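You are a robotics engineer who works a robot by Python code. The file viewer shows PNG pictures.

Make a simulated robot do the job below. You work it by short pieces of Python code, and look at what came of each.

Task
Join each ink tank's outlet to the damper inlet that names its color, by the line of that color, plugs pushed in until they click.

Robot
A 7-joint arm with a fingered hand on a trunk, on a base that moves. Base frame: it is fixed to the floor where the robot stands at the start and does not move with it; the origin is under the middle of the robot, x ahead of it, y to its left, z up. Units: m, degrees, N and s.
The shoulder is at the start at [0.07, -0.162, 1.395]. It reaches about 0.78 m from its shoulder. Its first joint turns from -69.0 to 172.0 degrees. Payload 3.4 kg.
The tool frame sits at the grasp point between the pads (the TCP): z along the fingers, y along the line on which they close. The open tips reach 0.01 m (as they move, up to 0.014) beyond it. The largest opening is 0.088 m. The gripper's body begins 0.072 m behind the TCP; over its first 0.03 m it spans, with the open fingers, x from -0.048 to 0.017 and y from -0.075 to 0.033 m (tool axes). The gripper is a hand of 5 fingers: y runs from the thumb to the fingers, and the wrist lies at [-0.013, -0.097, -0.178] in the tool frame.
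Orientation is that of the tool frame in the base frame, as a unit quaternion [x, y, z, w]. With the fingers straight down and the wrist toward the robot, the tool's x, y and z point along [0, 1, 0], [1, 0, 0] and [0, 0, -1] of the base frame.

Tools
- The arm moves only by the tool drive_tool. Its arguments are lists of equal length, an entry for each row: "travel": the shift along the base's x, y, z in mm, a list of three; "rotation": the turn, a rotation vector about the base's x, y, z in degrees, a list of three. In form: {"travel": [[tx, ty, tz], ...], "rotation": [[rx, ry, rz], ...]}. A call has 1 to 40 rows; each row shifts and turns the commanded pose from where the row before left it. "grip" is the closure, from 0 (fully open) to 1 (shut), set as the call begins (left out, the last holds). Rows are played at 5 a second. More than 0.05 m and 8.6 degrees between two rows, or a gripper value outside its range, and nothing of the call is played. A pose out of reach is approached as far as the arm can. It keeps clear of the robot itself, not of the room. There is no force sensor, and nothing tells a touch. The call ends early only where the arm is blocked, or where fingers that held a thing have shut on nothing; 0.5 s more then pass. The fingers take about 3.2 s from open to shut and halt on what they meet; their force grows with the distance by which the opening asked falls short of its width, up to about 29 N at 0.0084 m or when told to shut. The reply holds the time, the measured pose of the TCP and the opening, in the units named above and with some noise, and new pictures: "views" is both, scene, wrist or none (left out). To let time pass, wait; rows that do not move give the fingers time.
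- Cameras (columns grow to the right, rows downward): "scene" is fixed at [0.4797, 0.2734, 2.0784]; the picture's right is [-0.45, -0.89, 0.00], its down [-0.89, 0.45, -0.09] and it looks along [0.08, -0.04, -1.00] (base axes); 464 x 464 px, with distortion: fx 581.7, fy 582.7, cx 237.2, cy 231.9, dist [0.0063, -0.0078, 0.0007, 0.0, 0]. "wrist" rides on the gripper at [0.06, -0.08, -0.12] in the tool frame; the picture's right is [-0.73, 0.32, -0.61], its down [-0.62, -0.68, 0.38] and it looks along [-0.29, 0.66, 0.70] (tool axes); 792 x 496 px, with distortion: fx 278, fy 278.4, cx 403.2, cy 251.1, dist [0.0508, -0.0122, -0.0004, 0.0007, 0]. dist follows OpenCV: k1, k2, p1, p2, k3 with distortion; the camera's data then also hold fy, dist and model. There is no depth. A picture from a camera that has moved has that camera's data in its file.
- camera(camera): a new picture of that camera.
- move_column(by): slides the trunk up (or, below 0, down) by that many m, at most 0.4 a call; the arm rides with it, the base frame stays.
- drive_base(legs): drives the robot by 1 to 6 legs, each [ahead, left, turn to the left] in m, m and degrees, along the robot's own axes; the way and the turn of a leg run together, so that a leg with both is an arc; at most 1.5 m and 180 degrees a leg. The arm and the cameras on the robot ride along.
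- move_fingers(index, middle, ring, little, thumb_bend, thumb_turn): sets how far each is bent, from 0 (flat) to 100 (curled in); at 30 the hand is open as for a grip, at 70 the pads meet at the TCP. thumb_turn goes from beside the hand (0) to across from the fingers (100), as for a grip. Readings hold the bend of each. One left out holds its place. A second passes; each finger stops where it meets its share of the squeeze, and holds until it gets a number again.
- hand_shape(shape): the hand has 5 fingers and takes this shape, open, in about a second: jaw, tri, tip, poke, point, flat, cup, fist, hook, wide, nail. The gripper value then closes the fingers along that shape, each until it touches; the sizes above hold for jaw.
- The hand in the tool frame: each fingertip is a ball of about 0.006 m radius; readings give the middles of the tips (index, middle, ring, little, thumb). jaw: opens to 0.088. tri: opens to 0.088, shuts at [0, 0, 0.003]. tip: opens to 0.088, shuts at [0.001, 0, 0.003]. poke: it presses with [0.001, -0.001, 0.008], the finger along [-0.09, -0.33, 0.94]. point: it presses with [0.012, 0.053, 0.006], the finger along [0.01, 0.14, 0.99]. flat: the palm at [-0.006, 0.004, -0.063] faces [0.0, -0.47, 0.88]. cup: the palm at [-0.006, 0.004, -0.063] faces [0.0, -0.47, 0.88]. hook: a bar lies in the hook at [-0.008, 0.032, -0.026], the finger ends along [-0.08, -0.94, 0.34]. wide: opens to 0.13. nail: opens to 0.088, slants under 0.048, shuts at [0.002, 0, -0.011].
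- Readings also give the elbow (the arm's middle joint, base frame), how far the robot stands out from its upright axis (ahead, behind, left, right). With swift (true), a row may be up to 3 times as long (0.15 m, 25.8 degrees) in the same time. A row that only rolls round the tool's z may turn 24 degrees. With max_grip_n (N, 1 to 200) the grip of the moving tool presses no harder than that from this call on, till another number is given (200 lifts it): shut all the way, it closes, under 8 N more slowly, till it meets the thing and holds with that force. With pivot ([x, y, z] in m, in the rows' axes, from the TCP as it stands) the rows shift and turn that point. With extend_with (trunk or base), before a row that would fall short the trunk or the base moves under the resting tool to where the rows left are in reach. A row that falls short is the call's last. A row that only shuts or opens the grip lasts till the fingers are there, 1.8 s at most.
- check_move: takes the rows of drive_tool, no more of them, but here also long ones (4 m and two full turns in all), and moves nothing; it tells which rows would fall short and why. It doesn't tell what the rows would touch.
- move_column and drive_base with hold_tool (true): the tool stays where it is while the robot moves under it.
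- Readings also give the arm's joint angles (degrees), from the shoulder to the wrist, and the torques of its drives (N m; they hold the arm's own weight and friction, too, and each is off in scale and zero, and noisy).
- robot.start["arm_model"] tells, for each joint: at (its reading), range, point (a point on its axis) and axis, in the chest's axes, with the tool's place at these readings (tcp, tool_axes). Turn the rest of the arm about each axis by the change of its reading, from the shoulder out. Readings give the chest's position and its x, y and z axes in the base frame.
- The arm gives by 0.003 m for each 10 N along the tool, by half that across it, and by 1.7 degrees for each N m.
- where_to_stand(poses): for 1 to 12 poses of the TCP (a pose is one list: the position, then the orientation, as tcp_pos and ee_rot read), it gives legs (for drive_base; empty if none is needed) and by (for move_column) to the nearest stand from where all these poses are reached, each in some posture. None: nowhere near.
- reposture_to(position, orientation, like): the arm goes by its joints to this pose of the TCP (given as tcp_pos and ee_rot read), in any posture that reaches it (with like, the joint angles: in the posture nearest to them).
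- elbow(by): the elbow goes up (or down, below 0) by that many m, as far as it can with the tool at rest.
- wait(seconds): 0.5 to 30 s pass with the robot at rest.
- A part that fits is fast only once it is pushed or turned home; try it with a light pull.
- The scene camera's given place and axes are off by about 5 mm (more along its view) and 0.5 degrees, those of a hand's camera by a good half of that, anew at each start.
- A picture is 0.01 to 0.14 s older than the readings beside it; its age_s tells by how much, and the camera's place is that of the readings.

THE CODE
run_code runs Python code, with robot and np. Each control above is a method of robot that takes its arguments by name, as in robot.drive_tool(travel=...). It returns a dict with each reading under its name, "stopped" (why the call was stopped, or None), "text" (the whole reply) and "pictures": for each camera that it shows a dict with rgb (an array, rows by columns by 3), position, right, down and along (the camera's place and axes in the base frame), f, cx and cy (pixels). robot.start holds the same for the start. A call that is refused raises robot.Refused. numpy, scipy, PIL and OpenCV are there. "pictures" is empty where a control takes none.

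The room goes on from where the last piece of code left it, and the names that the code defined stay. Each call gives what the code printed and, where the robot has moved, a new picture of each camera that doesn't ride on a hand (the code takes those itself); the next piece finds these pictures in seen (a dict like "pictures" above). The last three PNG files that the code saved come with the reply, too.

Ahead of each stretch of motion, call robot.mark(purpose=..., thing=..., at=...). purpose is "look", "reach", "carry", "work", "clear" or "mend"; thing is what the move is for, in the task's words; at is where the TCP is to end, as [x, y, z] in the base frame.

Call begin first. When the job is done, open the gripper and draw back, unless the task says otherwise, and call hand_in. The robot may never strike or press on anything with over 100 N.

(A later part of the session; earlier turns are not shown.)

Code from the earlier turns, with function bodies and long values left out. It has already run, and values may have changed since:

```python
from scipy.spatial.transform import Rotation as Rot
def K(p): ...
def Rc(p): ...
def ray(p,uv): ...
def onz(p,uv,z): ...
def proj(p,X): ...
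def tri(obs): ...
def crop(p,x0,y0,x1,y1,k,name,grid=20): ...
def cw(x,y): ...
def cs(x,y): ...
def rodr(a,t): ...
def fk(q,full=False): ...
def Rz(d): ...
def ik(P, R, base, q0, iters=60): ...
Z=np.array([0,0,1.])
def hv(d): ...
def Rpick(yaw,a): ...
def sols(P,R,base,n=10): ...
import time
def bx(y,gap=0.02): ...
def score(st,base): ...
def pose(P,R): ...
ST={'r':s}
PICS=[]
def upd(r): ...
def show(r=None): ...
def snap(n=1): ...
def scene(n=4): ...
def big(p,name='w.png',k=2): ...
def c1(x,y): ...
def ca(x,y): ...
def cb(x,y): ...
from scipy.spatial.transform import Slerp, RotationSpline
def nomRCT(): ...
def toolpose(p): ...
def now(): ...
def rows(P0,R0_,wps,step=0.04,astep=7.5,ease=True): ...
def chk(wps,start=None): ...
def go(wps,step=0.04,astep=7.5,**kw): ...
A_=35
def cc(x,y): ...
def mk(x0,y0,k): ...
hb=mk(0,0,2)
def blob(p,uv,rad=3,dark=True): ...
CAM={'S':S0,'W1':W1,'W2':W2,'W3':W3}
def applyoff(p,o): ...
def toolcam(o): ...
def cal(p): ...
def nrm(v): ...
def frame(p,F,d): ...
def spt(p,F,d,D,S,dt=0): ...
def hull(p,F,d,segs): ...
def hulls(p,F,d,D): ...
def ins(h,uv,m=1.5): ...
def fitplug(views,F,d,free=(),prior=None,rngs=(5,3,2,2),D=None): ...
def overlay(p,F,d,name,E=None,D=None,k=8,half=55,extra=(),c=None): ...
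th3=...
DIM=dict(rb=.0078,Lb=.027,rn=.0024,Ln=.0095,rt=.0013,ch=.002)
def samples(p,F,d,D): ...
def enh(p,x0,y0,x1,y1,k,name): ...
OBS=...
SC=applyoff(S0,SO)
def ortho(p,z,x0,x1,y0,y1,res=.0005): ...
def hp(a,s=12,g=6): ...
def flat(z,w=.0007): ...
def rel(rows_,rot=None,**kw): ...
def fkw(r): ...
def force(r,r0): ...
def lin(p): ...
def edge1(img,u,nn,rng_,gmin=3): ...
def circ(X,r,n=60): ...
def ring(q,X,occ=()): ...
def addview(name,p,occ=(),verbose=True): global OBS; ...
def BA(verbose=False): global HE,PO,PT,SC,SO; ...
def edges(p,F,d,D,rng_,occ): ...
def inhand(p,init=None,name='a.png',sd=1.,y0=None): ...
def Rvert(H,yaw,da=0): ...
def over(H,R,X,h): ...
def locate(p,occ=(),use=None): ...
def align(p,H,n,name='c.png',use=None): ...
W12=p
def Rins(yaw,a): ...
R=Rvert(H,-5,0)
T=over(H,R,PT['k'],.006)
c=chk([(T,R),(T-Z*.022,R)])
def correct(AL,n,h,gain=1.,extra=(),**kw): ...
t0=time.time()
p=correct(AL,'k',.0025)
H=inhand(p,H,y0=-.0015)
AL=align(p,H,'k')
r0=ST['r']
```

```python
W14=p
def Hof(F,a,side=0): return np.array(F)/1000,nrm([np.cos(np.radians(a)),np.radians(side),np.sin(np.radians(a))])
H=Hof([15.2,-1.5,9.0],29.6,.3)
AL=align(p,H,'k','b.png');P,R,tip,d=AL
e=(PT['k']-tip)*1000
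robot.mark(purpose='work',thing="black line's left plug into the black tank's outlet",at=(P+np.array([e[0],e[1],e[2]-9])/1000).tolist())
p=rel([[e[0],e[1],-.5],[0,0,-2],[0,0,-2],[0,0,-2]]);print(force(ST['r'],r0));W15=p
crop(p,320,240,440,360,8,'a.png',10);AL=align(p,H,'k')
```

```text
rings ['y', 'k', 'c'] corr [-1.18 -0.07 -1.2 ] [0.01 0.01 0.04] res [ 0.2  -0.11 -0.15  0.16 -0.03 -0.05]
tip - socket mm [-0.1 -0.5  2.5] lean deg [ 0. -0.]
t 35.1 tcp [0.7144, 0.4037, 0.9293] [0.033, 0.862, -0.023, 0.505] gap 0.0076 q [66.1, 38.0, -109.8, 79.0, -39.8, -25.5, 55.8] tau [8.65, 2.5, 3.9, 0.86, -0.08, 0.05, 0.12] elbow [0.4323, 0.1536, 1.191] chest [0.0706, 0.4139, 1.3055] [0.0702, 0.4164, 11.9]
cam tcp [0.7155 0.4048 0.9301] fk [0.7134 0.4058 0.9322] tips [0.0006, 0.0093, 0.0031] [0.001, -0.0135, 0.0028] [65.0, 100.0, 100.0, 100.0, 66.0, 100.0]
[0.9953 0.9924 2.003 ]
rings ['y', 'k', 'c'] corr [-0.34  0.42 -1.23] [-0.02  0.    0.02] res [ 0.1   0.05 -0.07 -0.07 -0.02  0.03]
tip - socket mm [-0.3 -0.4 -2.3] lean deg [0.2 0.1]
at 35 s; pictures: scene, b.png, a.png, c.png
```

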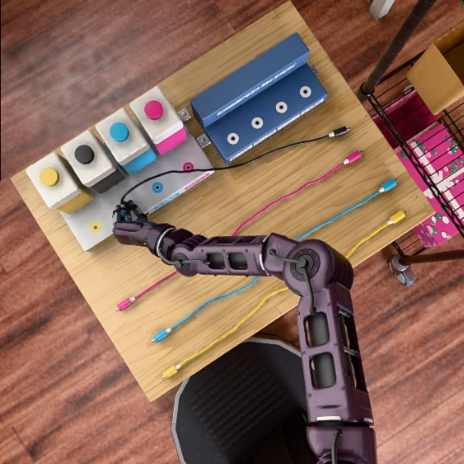

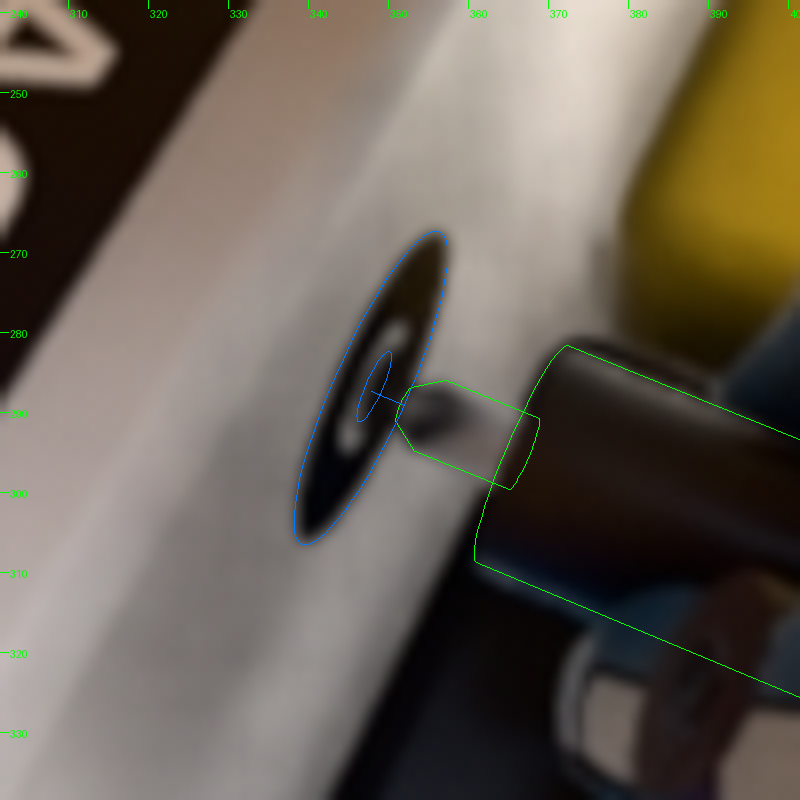

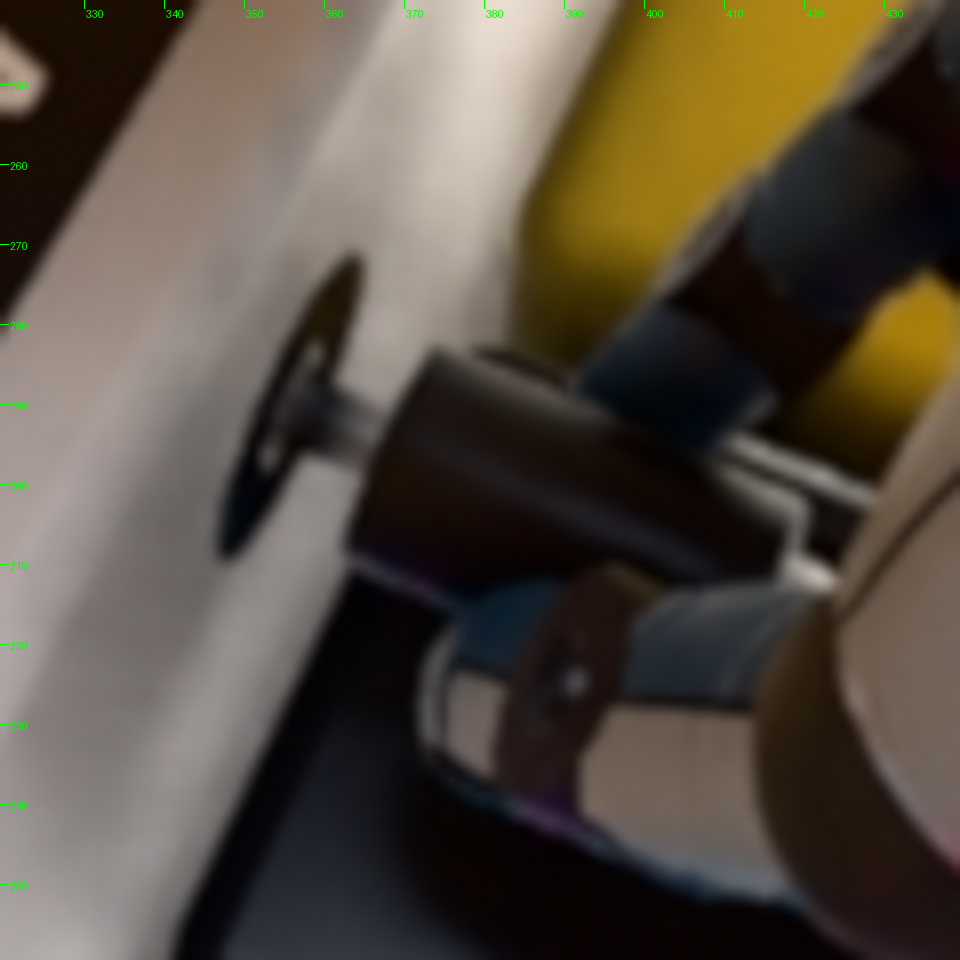

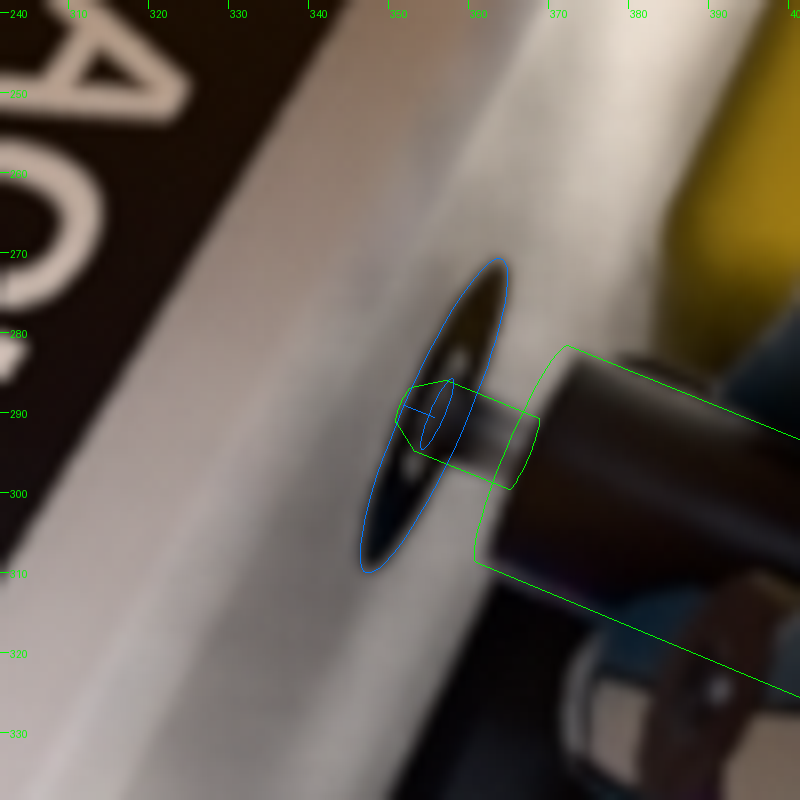

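```python
p=rel([[0,0,-2],[0,0,-2]],max_grip_n=29);print(force(ST['r'],r0));W16=p
crop(p,320,240,440,360,8,'a.png',10);AL=align(p,H,'k')
```

```text
t 35.9 tcp [0.7137, 0.404, 0.9279] [0.035, 0.862, -0.023, 0.505] gap 0.0066 q [65.5, 37.7, -109.4, 78.1, -40.4, -25.3, 56.2] tau [7.81, 1.6, 3.25, 1.12, 0.07, 0.37, 0.16] elbow [0.434, 0.1543, 1.1856] chest [0.0689, 0.4137, 1.3062] [0.0702, 0.4164, 11.8]
cam tcp [0.7153 0.4043 0.9273] fk [0.7144 0.4049 0.9288] tips [-0.0003, 0.011, 0.004] [-0.0001, -0.0095, 0.0021] [64.0, 100.0, 100.0, 100.0, 66.0, 100.0]
[ 0.2015 -0.4021  4.5785]
rings ['k', 'c'] corr [-0.08  0.28 -0.53] [-0.01 -0.01 -0.  ] res [-0.   -0.02  0.    0.02]
tip - socket mm [-0.  -0.3 -5. ] lean deg [ 0.3 -0. ]
at 36 s; pictures: scene, a.png, c.png
```

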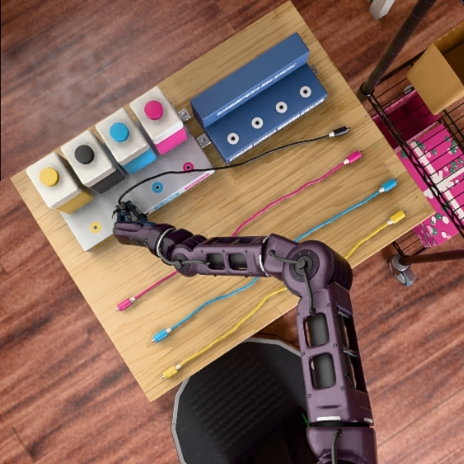

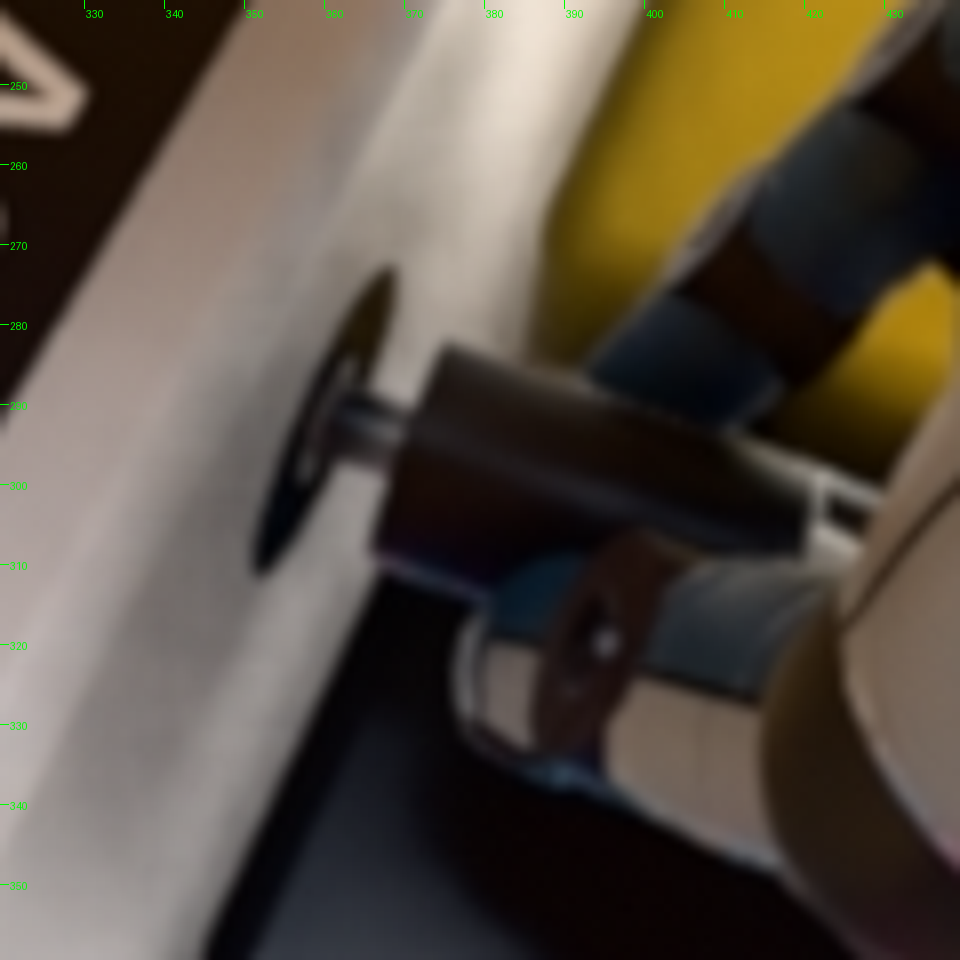

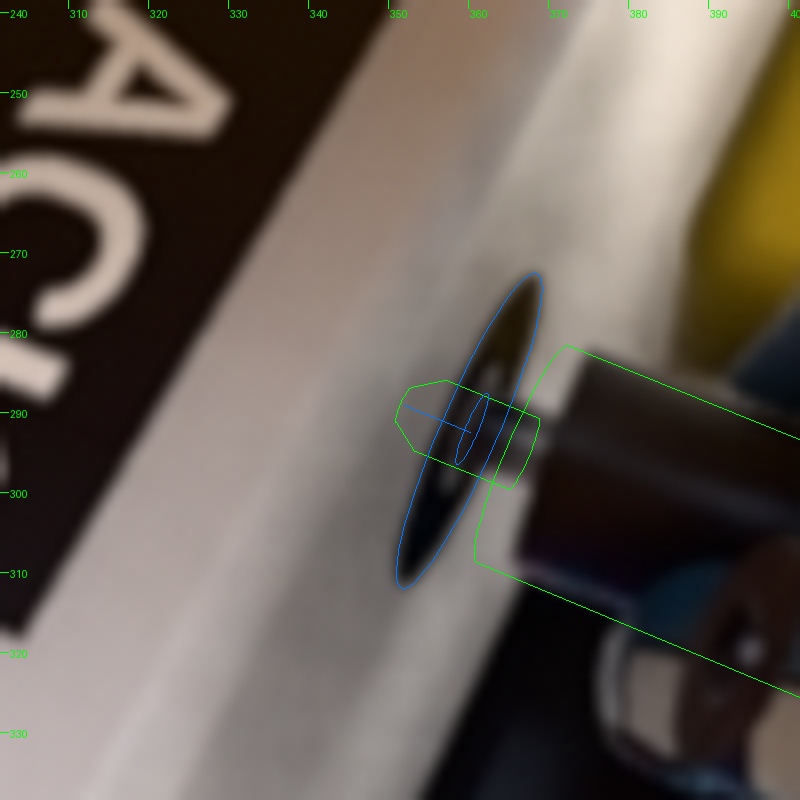

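```python
P,R=AL[:2];v=-2.0*R[:,1]
p=rel([[v[0],v[1],-1],[0,0,-2],[0,0,-2]]);print(force(ST['r'],r0));W17=p
crop(p,320,240,440,360,8,'a.png',10);AL=align(p,H,'k')
```

```text
t 37.2 tcp [0.7126, 0.4034, 0.9253] [0.034, 0.861, -0.021, 0.507] gap 0.0079 q [64.3, 37.6, -108.2, 77.3, -42.3, -24.9, 57.1] tau [4.93, 3.42, 1.14, 0.44, 0.49, 0.92, 0.23] elbow [0.4307, 0.1544, 1.1848] chest [0.0678, 0.4128, 1.3048] [0.0702, 0.4164, 11.9]
cam tcp [0.7152 0.404  0.9251] fk [0.7143 0.4049 0.9256] tips [0.0009, 0.0122, 0.0041] [-0.002, -0.0091, 0.0009] [63.0, 100.0, 100.0, 100.0, 66.0, 100.0]
[1.9895 2.2328 8.6222]
rings ['k', 'c'] corr [-0.38  0.18 -1.09] [-0.02  0.    0.03] res [ 0.1   0.01 -0.08 -0.  ]
tip - socket mm [-0.4 -0.9 -7.4] lean deg [0.6 0.1]
at 38 s; pictures: scene, a.png, c.png
```

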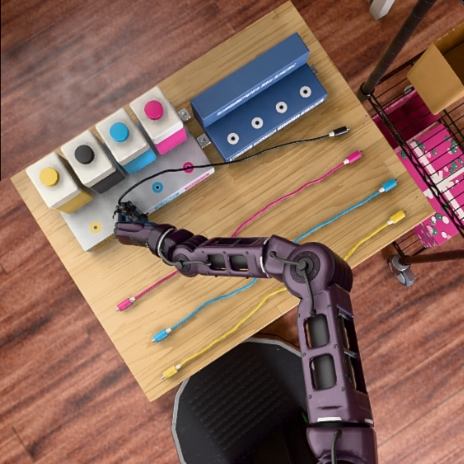

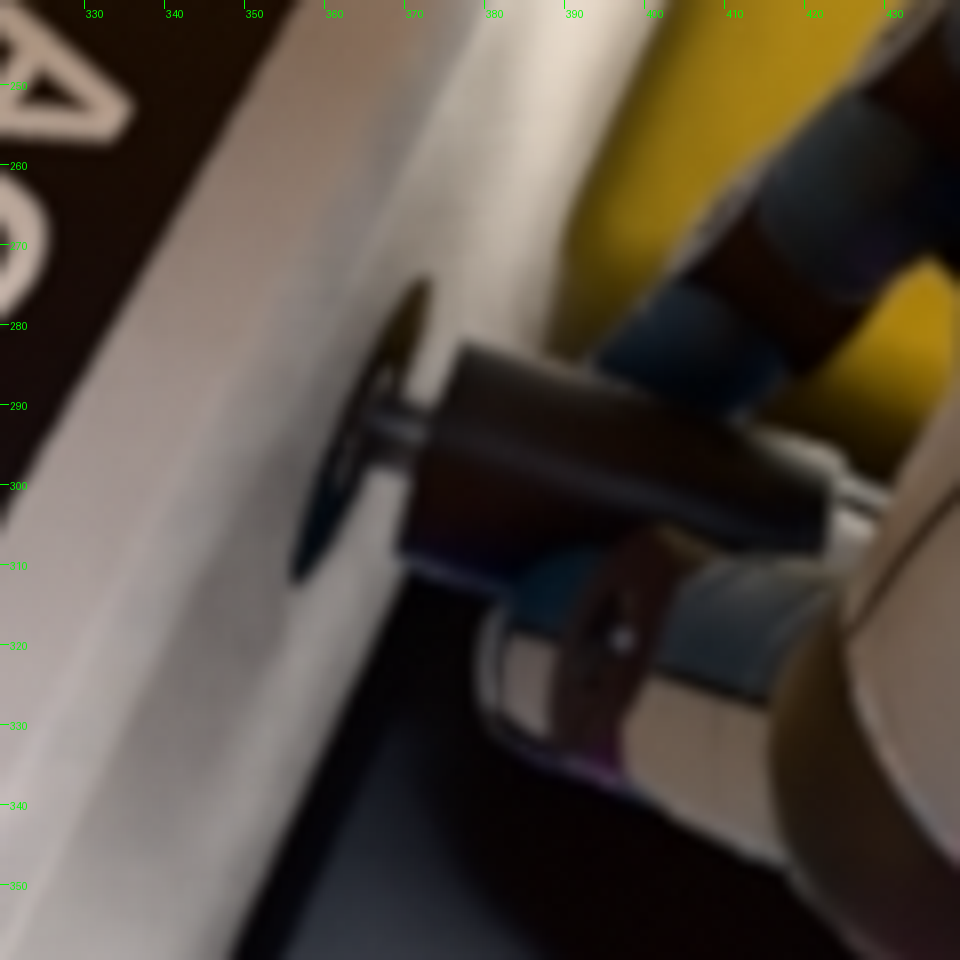

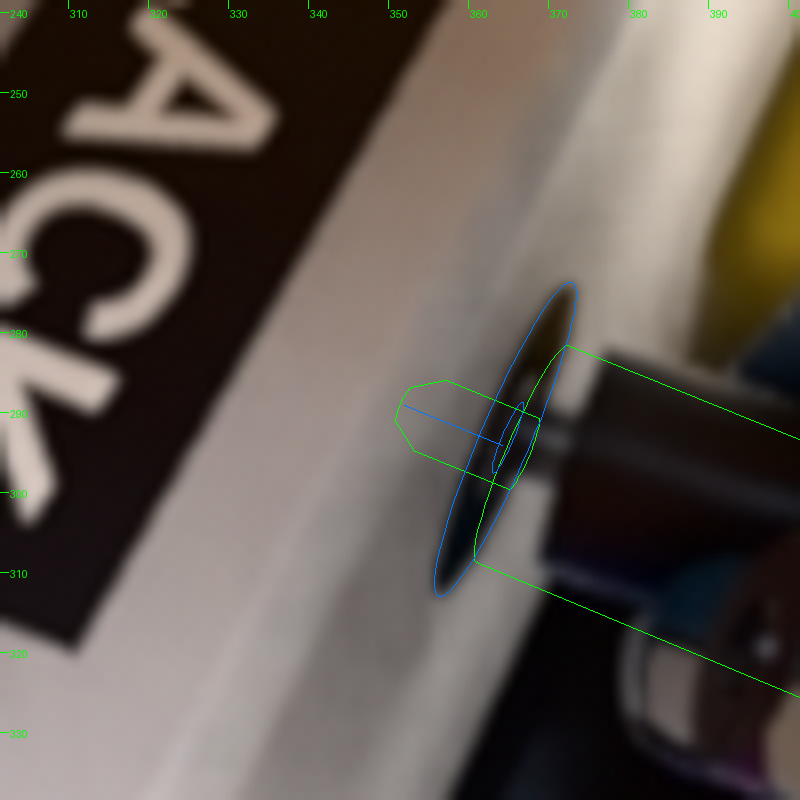

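```python
P,R=AL[:2];v=-2.8*R[:,1]+.7*hv(-5)
p=rel([[v[0],v[1],-1],[0,0,-2.5],[0,0,-2.5]]);print(force(ST['r'],r0));W18=p
crop(p,320,240,440,360,8,'a.png',10);AL=align(p,H,'k')
```

```text
t 38.4 tcp [0.7144, 0.3992, 0.9213] [0.035, 0.86, -0.02, 0.508] gap 0.0088 q [63.2, 37.6, -107.1, 76.2, -44.4, -24.2, 58.3] tau [3.66, 3.99, 0.2, -0.31, 0.7, 1.17, 0.29] elbow [0.431, 0.1541, 1.1772] chest [0.0674, 0.4132, 1.3043] [0.0702, 0.4164, 11.9]
cam tcp [0.7158 0.4015 0.9217] fk [0.7154 0.4023 0.9219] tips [0.0, 0.0116, 0.0029] [0.0009, -0.0088, 0.0023] [64.0, 100.0, 100.0, 100.0, 66.0, 100.0]
[ 0.4465  2.5885 12.1346]
rings ['c'] corr [-0.63  0.37 -0.49] [-0.01 -0.01  0.  ] res [-0.01  0.01]
tip - socket mm [  0.9  -3.2 -11.1] lean deg [0.8 0.3]
at 38 s; pictures: scene, a.png, c.png
```

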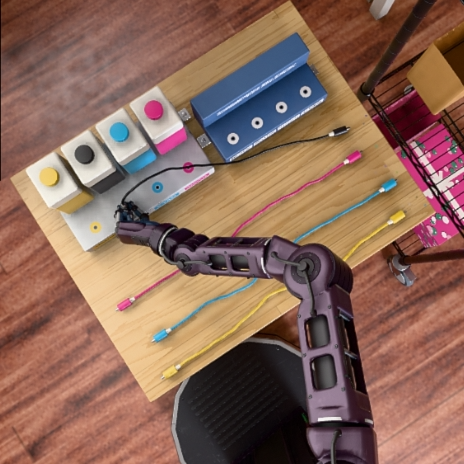

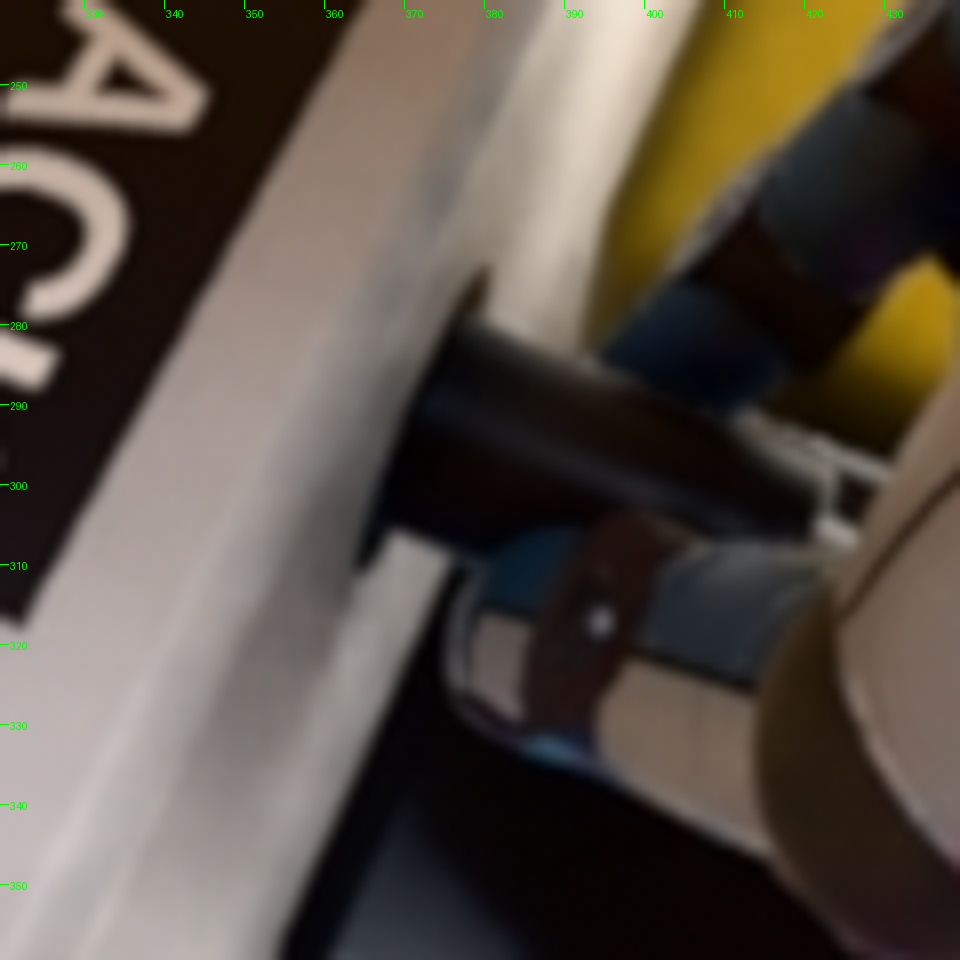

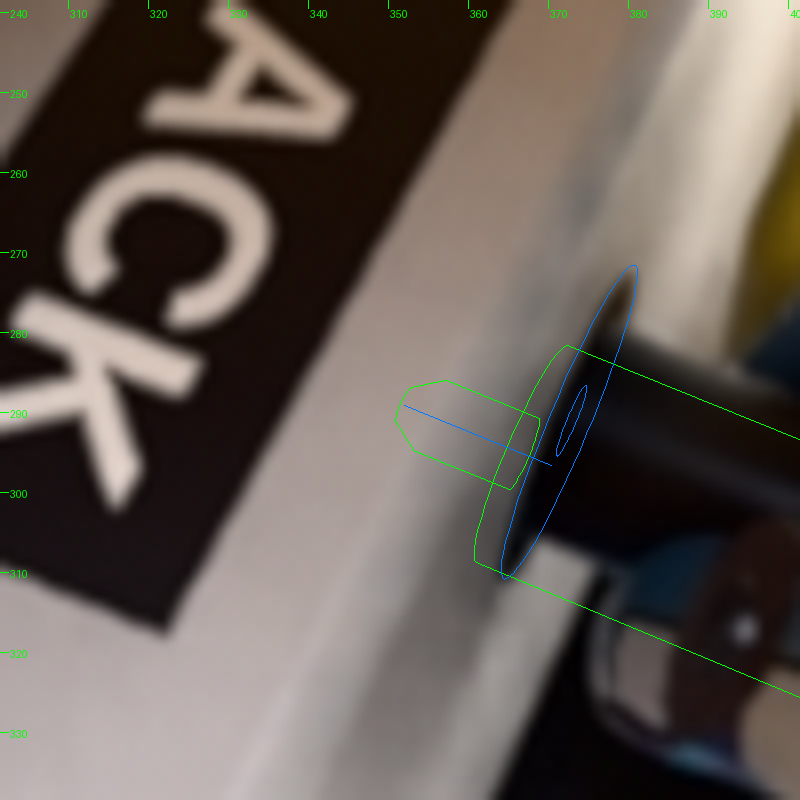

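```python
robot.mark(purpose='work',thing="black line's plug in the tank outlet (light pull)",at=[.715,.402,.926])
v=1.5*R[:,1]
p=rel([[v[0],v[1],5],[0,0,4],[0,0,3]]);print(force(ST['r'],r0));W19=p
crop(p,320,240,440,360,8,'a.png',10)
```

```text
t 39.4 tcp [0.7151, 0.4005, 0.9238] [0.032, 0.863, -0.025, 0.504] gap 0.0088 q [65.0, 38.0, -108.7, 78.0, -40.6, -24.6, 55.7] tau [12.79, 0.46, 6.3, 2.09, -0.49, -0.72, 0.04] elbow [0.4302, 0.1533, 1.1868] chest [0.0708, 0.4121, 1.3039] [0.0702, 0.4164, 11.8]
cam tcp [0.7161 0.401  0.9259] fk [0.7138 0.4032 0.9273] tips [0.0, 0.0109, 0.0024] [0.0039, -0.01, 0.0019] [65.0, 100.0, 100.0, 100.0, 66.0, 99.0]
[ 1.2435 -0.8483 -4.9552]
at 39 s; pictures: scene, a.png
```

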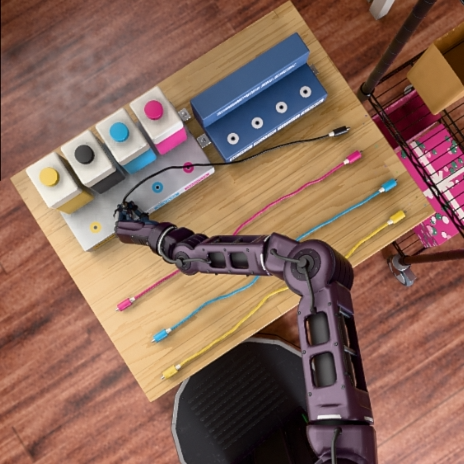

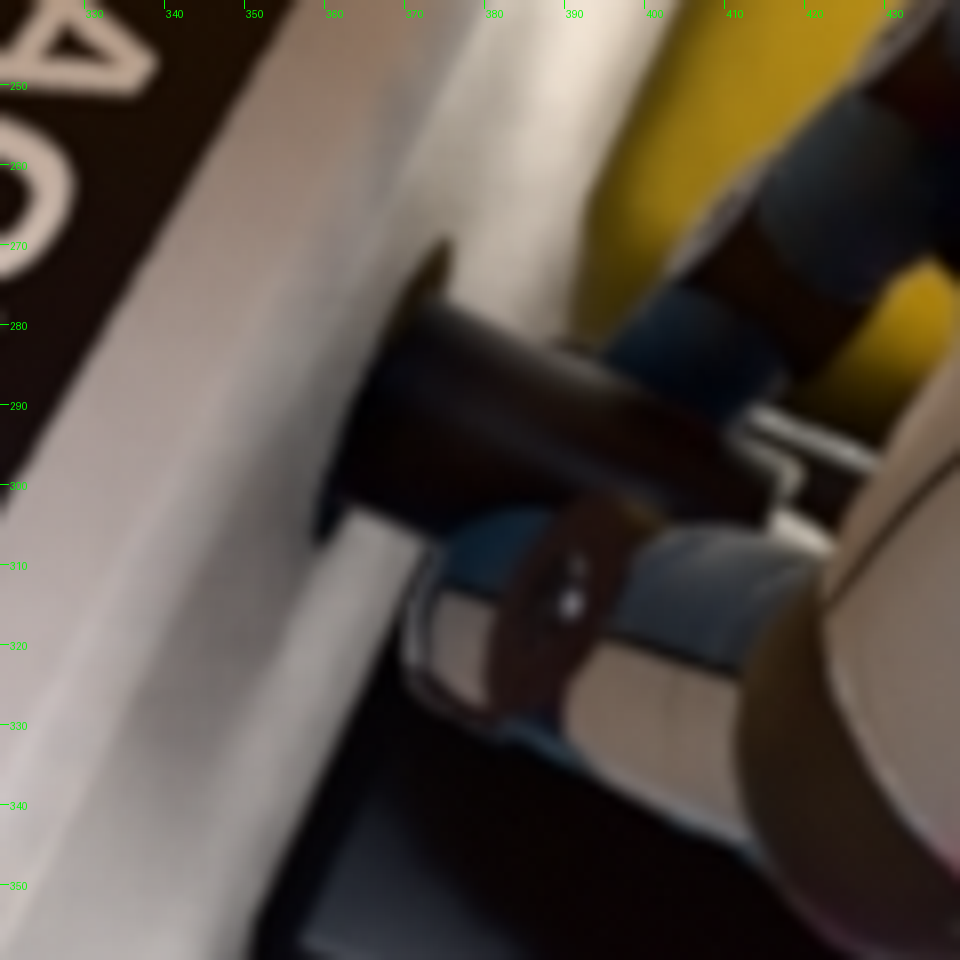

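```python
P,R=now()
robot.mark(purpose='clear',thing="black line's plug in the tank outlet",at=[.645,.41,.955])
r=upd(robot.drive_tool(travel=[[0,0,-2],[0,0,-1],[0,0,0],[0,0,0],[0,0,0]],rotation=[[0,0,0]]*5,grip=.58));show()
p=go([(P-hv(-5)*.03+Z*.006,R),(np.array([.645,.412,.955]),Slerp([0,1],Rot.from_matrix([R,Rpick(96,A_)]))(.15).as_matrix())],step=.025);W20=p;big(p)
S20=scene(4);crop(S20,80,100,400,330,5,'b.png')
```

```text
t 40.9 tcp [0.7154, 0.3993, 0.923] [0.032, 0.863, -0.023, 0.504] gap 0.0378 q [64.2, 37.9, -107.9, 77.3, -41.8, -24.4, 56.5] tau [10.2, 3.12, 4.64, 1.48, -0.2, -0.28, 0.07] elbow [0.4326, 0.1541, 1.1838] chest [0.0709, 0.4129, 1.3049] [0.0702, 0.4164, 11.8]
5 rows; err mm [-0.5  0.6  2.1] deg [ 0.06  0.18 -0.3 ]
t 42.4 tcp [0.6431, 0.4131, 0.9576] [0.146, 0.9, 0.013, 0.41] gap 0.0378 q [69.7, 44.4, -111.6, 102.0, -19.0, -40.0, 51.6] tau [9.62, 2.76, 5.06, 2.07, -0.38, 0.05, 0.09] elbow [0.4295, 0.1251, 1.2144] chest [0.0696, 0.4139, 1.3051] [0.0702, 0.4164, 11.8]
at 42 s; pictures: scene, w.png, b.png
```

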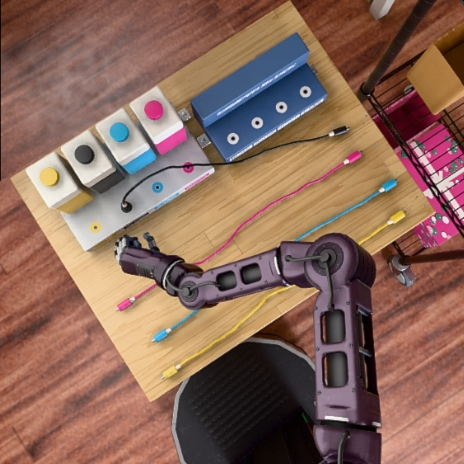

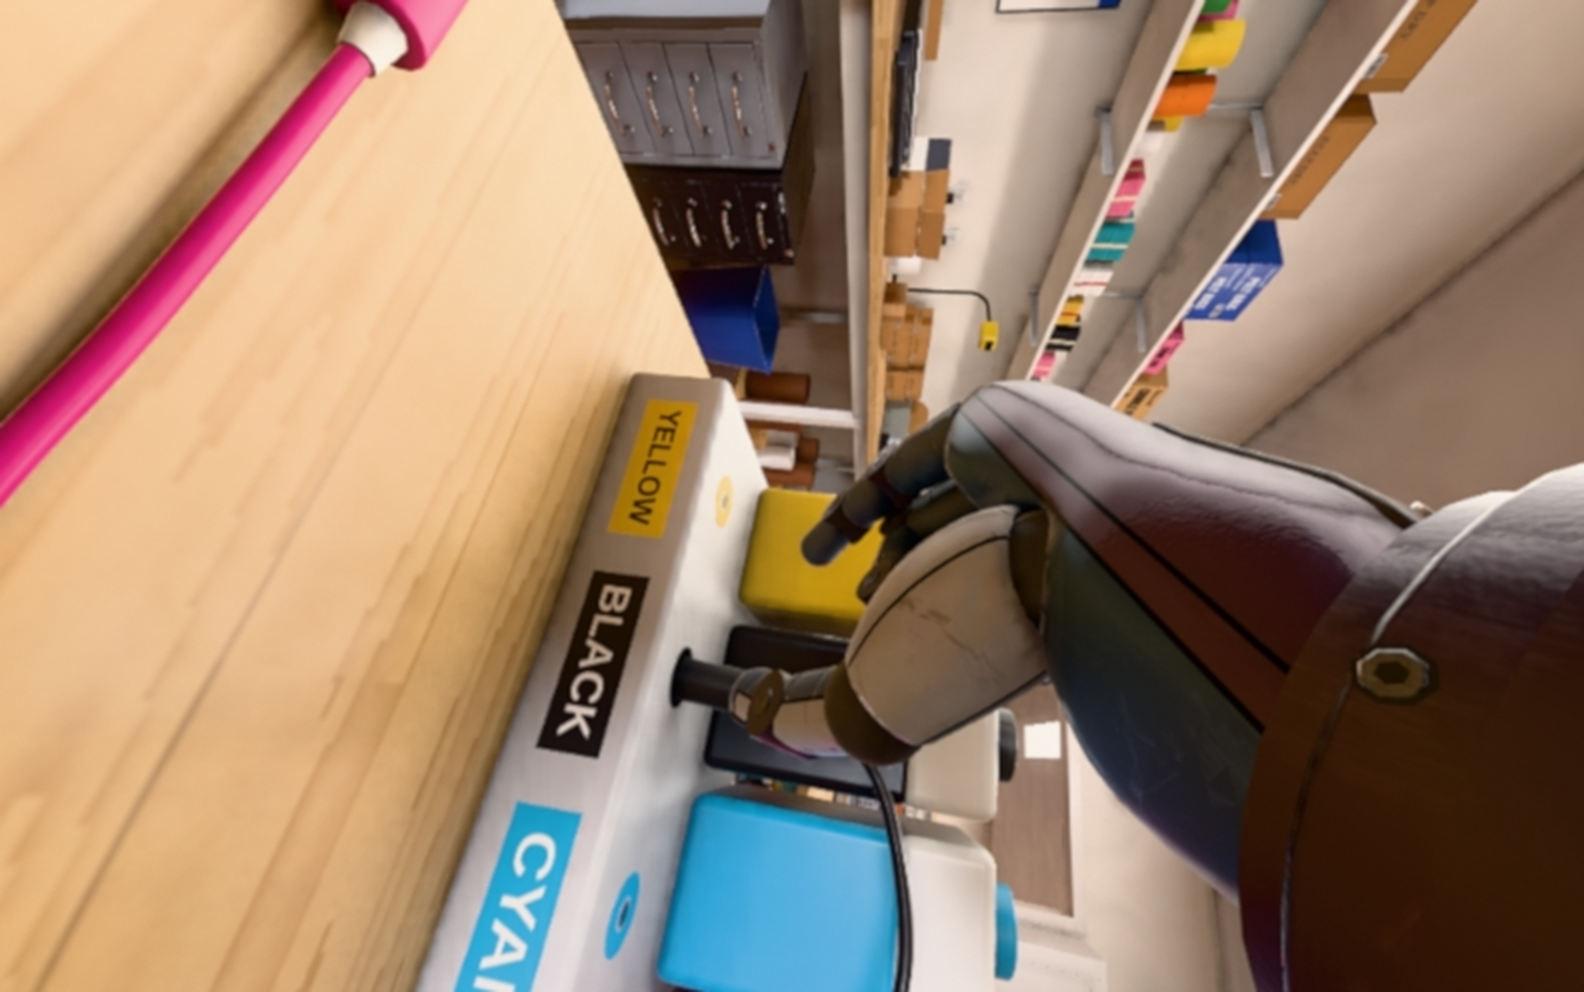

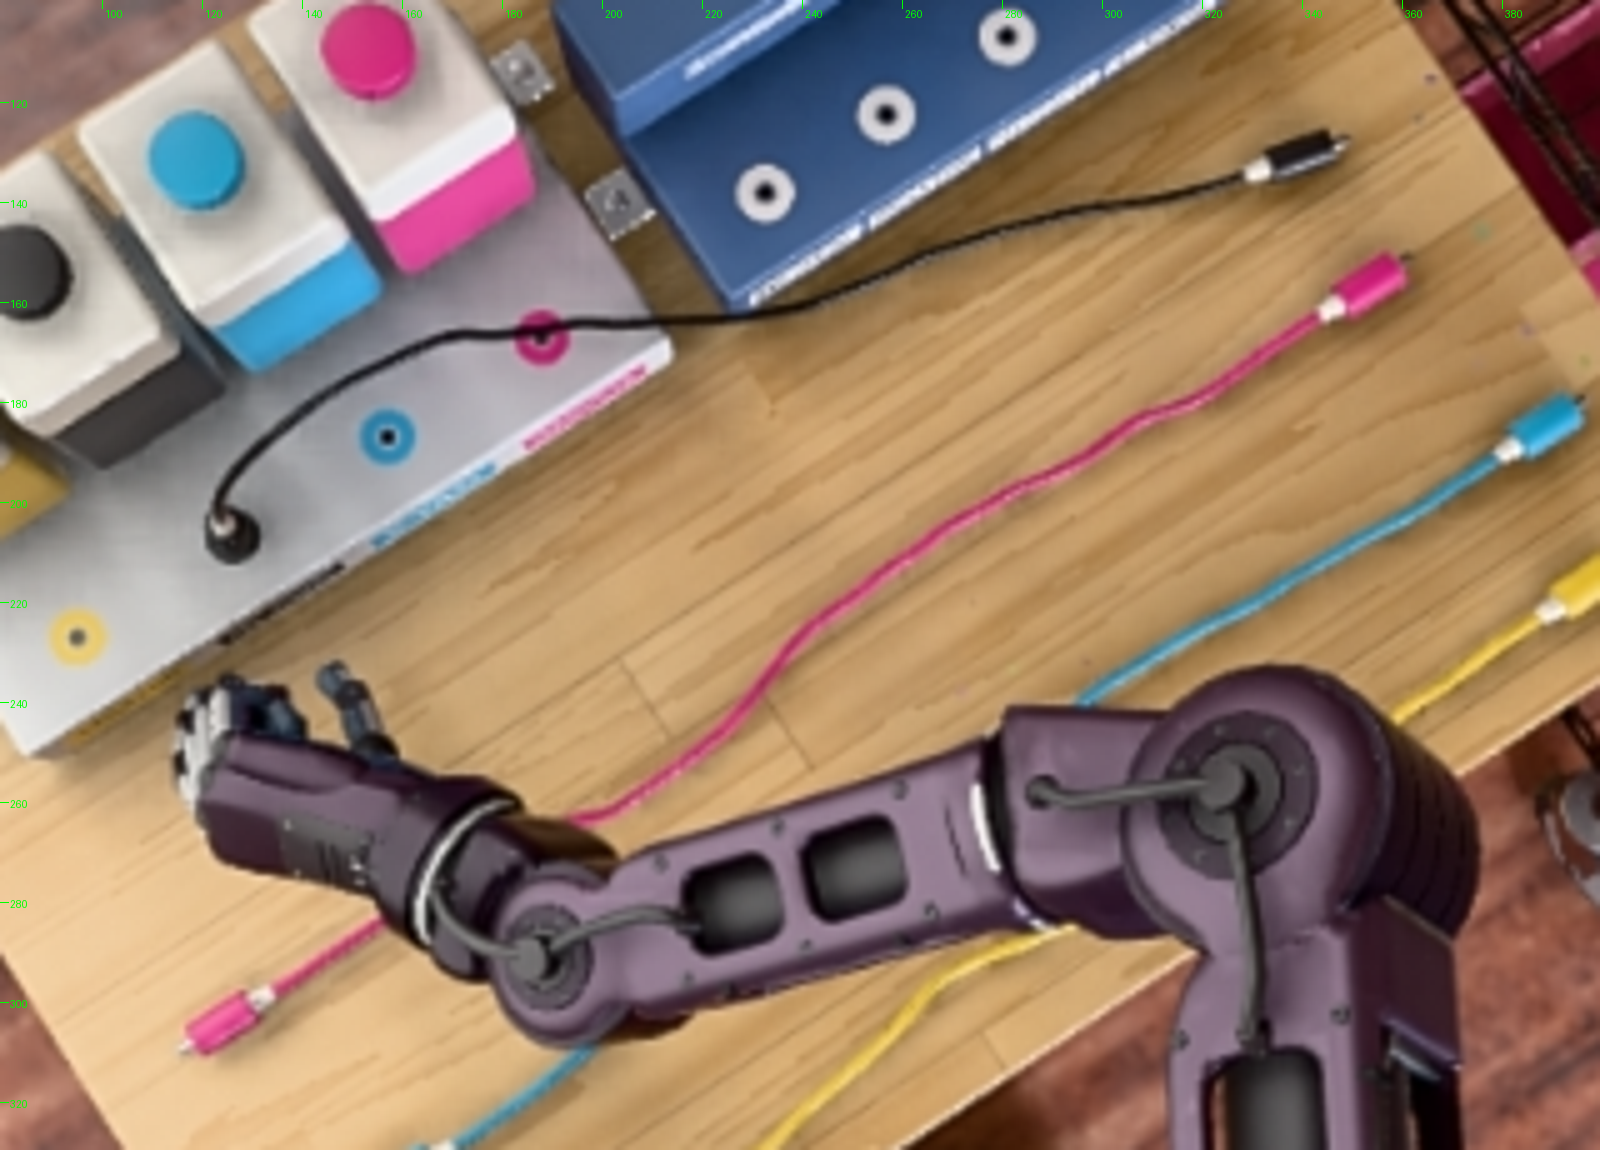

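```python
for n,p in [('W12',W12),('W20',W20)]: addview(n,p,verbose=False)
OBS=[o for o in OBS if not(o[0]=='W20' and o[1]=='k')]
BA(True)
s5=mk(80,100,5)
a=onz(SC,s5(1348,141),.87);b=onz(SC,s5(1256,172),.87);print(a,b,np.degrees(np.arctan2(*(a-b)[1::-1])))
def curve3(pa,A,pb,B):
    A=np.array(A);B=np.array(B);t=np.linspace(0,len(B)-1,200);Bi=np.c_[np.interp(t,range(len(B)),B[:,0]),np.interp(t,range(len(B)),B[:,1])]
    for u in A:
        c=[tri([(pa,u),(pb,v)]) for v in Bi];X,e=min(c,key=lambda x:x[1][0]);print(X,e[0])
curve3(cal(W20),[hb(880,790),hb(897,860),hb(905,940),hb(904,988)],SC,[s5(*u) for u in [(220,510),(232,475),(280,430),(340,385),(400,352),(455,333),(520,332),(580,323),(680,320),(780,310)]])
for z in (.94,.96,.98): print(onz(SC,s5(580,323),z))
F,d,D,E,e=fitplug([(applyoff(CAM[c],HE+PO[c]),[]) for c in('W2','W3','W4','W10')],[.5405,.5112,.870],hv(96),rngs=(4,3,2),free=('rb','Lb'));print(F,d,D,e)
for b in [(.119,.12,50,1.2),(.119,.12,65,1.2),(.127,.05,65,1.2),(.127,.05,80,1.2),(.119,.12,80,1.2),(.119,.12,80,1.12),(.119,.12,65,1.12),(.127,.05,65,1.12),(.127,.05,80,1.12)]:
    print(b,score([('k',[.66,-.065,.87],Rpick(-98,a)) for a in(25,35,45)]+[('d1',[.745,.145,.92],Rins(0,30)),('d4',[.765,-.033,.92],Rins(0,30))],b))
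```

```text
cost 17.1 104 HE [-1.5705 -0.4649  0.986 ] [-0.0374  0.2468 -0.1839] sd [0.458  0.4697 0.9089]
y [0.7065 0.4767 0.906 ]
k [0.715  0.4025 0.906 ]
c [0.7234 0.3282 0.906 ]
m [0.7318 0.254  0.906 ]
d1 [0.7441 0.1452 0.9061]
d2 [0.7509 0.0857 0.9061]
d3 [0.7576 0.0262 0.9061]
d4 [ 0.7644 -0.0333  0.9061]
W1 [-0.21  0.24  0.36] [ 0.02  0.04 -0.05]
W2 [ 0.03  0.18 -0.17] [-0.08 -0.03  0.  ]
W3 [0.03 0.17 0.15] [0.   0.02 0.01]
W4 [-0.17 -0.94 -0.35] [ 0.05 -0.01  0.  ]
W7 [-0.24 -0.   -0.47] [ 0.    0.02 -0.  ]
W10 [-0.23  0.27  0.07] [-0.02 -0.01 -0.  ]
W11 [0.2  0.07 0.34] [-0.01  0.02 -0.01]
W12 [ 0.08 -0.09  0.54] [0.02 0.02 0.03]
W20 [-0.47  0.32 -0.37] [-0.02 -0.05 -0.03]
[ 0.6607 -0.0899  0.87  ] [ 0.6665 -0.0488  0.87  ] -97.98529159187096
[0.7221 0.3783 0.9859] 0.0003
[0.7262 0.3585 0.9936] 0.0002
[0.729 0.338 0.998] 0.0
[0.7304 0.326  0.9986] 0.0002
[0.723  0.2383 0.94  ]
[0.7187 0.2389 0.96  ]
[0.7144 0.2395 0.98  ]
[0.5405 0.5115 0.8697] [-0.0783  0.993  -0.0888] {'rb': np.float64(0.007819126178461748), 'Lb': np.float64(0.027104345117756737), 'rn': 0.0026, 'Ln': 0.009, 'rt': 0.0013, 'ch': 0.002} 0.2797302190581498
(0.119, 0.12, 50, 1.2) [-1, -1, -1, 30, 36]
(0.119, 0.12, 65, 1.2) [5, 1, -1, 30, 17]
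(0.127, 0.05, 65, 1.2) [7, 1, -1, 26, 6]
(0.127, 0.05, 80, 1.2) [8, 2, -1, 16, 0]
(0.119, 0.12, 80, 1.2) [4, 2, -1, 10, 11]
(0.119, 0.12, 80, 1.12) [2, 2, 1, 12, 6]
(0.119, 0.12, 65, 1.12) [4, 1, 0, 21, 7]
(0.127, 0.05, 65, 1.12) [3, 0, -1, 18, 20]
(0.127, 0.05, 80, 1.12) [4, 3, -1, 11, 15]
at 42 s; pictures: none, as the robot has not moved
```

```python
ZP=.8697; ZG=.8690
def best():
    r=ST['r'];P,R=toolpose(PICS[-1]);return (P+np.array(r['tcp_pos']))/2,R
def picktarget(F,yaw,a=A_,at=.0155):
    R=Rpick(yaw,a);T=np.array(F)-hv(yaw)*at-R@np.array([.0015,-.0015,.003]);T[2]=ZG-.003*np.cos(np.radians(35))+.003*np.cos(np.radians(a));return T,R
def seeplug(p,F,yaw,name='a.png',occ=(),rngs=(7,4,3,2)):
    F,d,D,E,e=fitplug([(cal(p),[th3]+list(occ))],F,hv(yaw),prior=lambda F,d:np.array([(F[2]-ZP)/.0001,d[2]/.005]),rngs=rngs)
    yaw=np.degrees(np.arctan2(d[1],d[0]));print('plug',F,round(yaw,1),round(e,2),len(E[0]));overlay(cal(p),F,d,name,E[0]);return F,yaw
Fm=np.array([.5405,.5115,ZP]);T,R=picktarget(Fm,96)
P,R0_=now();mid=Slerp([0,1],Rot.from_matrix([R0_,R]))
wp=[([.585,.46,.955],mid(.6).as_matrix()),(T+Z*.035,R),(T+Z*.014,R)];c=chk(wp)
robot.mark(purpose='reach',thing="magenta line's left plug",at=T.tolist())
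p=go(wp,grip=.64);Fm,yaw=seeplug(p,Fm,96)
```

```text
every row is in reach
fingertips at the last pose, as now bent (base frame): [[0.568, 0.497, 0.879], [0.543, 0.464, 0.91], [0.542, 0.448, 0.908], [0.542, 0.438, 0.907], [0.518, 0.491, 0.879]]
14 rows; err mm [ 0.6 -2.  -2.9] deg [-0.06 -0.09  0.3 ]
t 46.4 tcp [0.5444, 0.4906, 0.8808] [0.637, 0.711, 0.2, -0.222] gap 0.0312 q [42.8, 38.7, -84.6, 98.1, 5.3, -36.3, 109.8] tau [8.46, 2.71, 4.35, 3.94, -0.24, 0.46, 0.03] elbow [0.3819, 0.1391, 1.1166] chest [0.0696, 0.413, 1.3065] [0.0702, 0.4164, 11.8]
plug [0.5399 0.5116 0.8697] 96.0 0.12 48
at 46 s; pictures: scene, a.png
```

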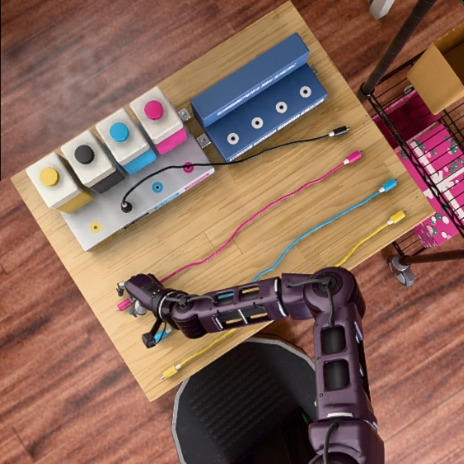

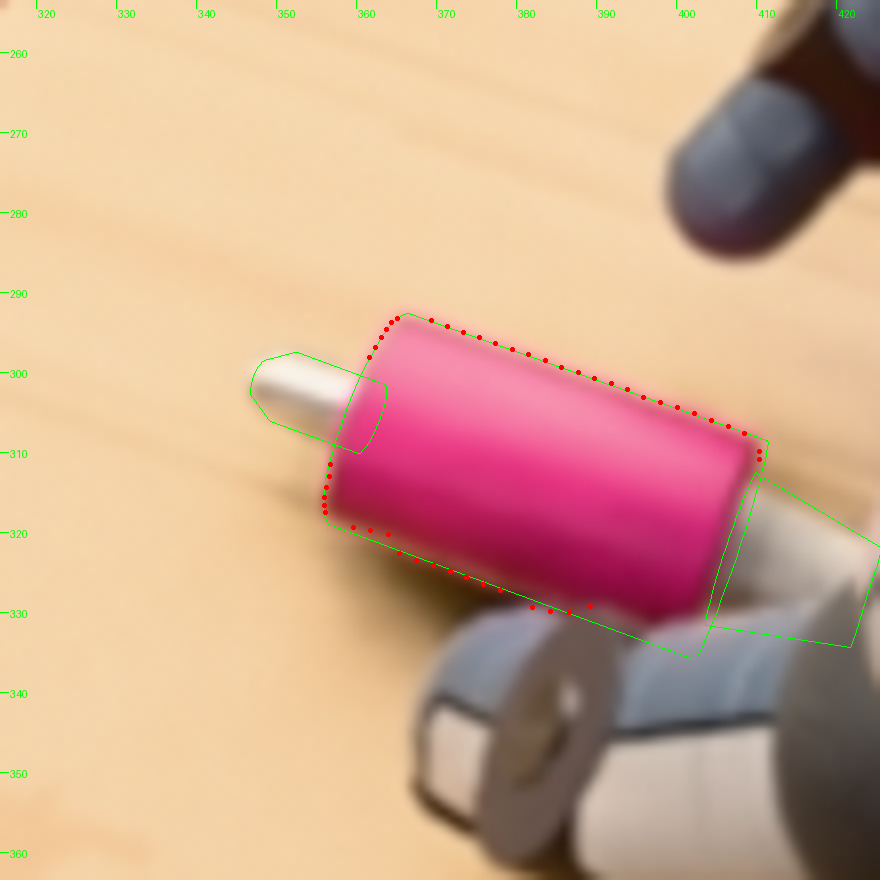

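```python
def grab(F,yaw,a=A_,dz=0,TR=None):
    global r0
    r0=ST['r'];T,R=TR or picktarget(F,yaw,a);P,R0_=toolpose(PICS[-1]);P[2]=best()[0][2];t=(T-P)*1000+[0,0,dz];rv=np.degrees(Rot.from_matrix(R@R0_.T).as_rotvec())
    upd(robot.drive_tool(travel=[[t[0],t[1],t[2]*.4],[0,0,t[2]*.4],[0,0,t[2]*.2]],rotation=[rv.tolist(),[0,0,0],[0,0,0]]));f=force(ST['r'],r0);print(t,'force',f,ST['r']['tcp_pos'])
    if f[2]<1.5:
        upd(robot.drive_tool(travel=[[0,0,-1.5]],rotation=[[0,0,0]]));print('force',force(ST['r'],r0),ST['r']['tcp_pos'])
    p=rel([[0,0,0]],grip=1.0,max_grip_n=7);print('force',force(ST['r'],r0));return p
p=grab(Fm,yaw);H=inhand(p)
```

```text
[ -1.2002   2.0987 -11.4379] force [0.7487 1.1389 0.3482] [0.5425, 0.4947, 0.8697]
force [-1.1702 -2.4099  5.8569] [0.5445, 0.4937, 0.8703]
t 49.5 tcp [0.5437, 0.4939, 0.8704] [0.639, 0.707, 0.203, -0.223] gap 0.0114 q [41.1, 37.3, -83.7, 95.7, 3.4, -35.5, 110.4] tau [5.95, 3.29, 2.73, 3.26, 0.0, 0.15, -0.03] elbow [0.3768, 0.1428, 1.1106] chest [0.0695, 0.4139, 1.3062] [0.0702, 0.4164, 11.8]
cam tcp [0.5448 0.4949 0.8702] fk [0.5438 0.4956 0.8697] tips [-0.0001, 0.0122, 0.0036] [0.0013, -0.0118, 0.0024] [64.0, 96.0, 97.0, 98.0, 64.0, 100.0]
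force [1.4301 0.8378 3.4945]
in hand F [13.9  0.2 12. ] a 35.5 side 0.2 pinch at 16.0 off [ 0.2  0.  -0.3] m [0.6 0.2 3. ] e 0.04 38 rb 8.06 Lb 27.6
at 50 s; pictures: scene, a.png
```

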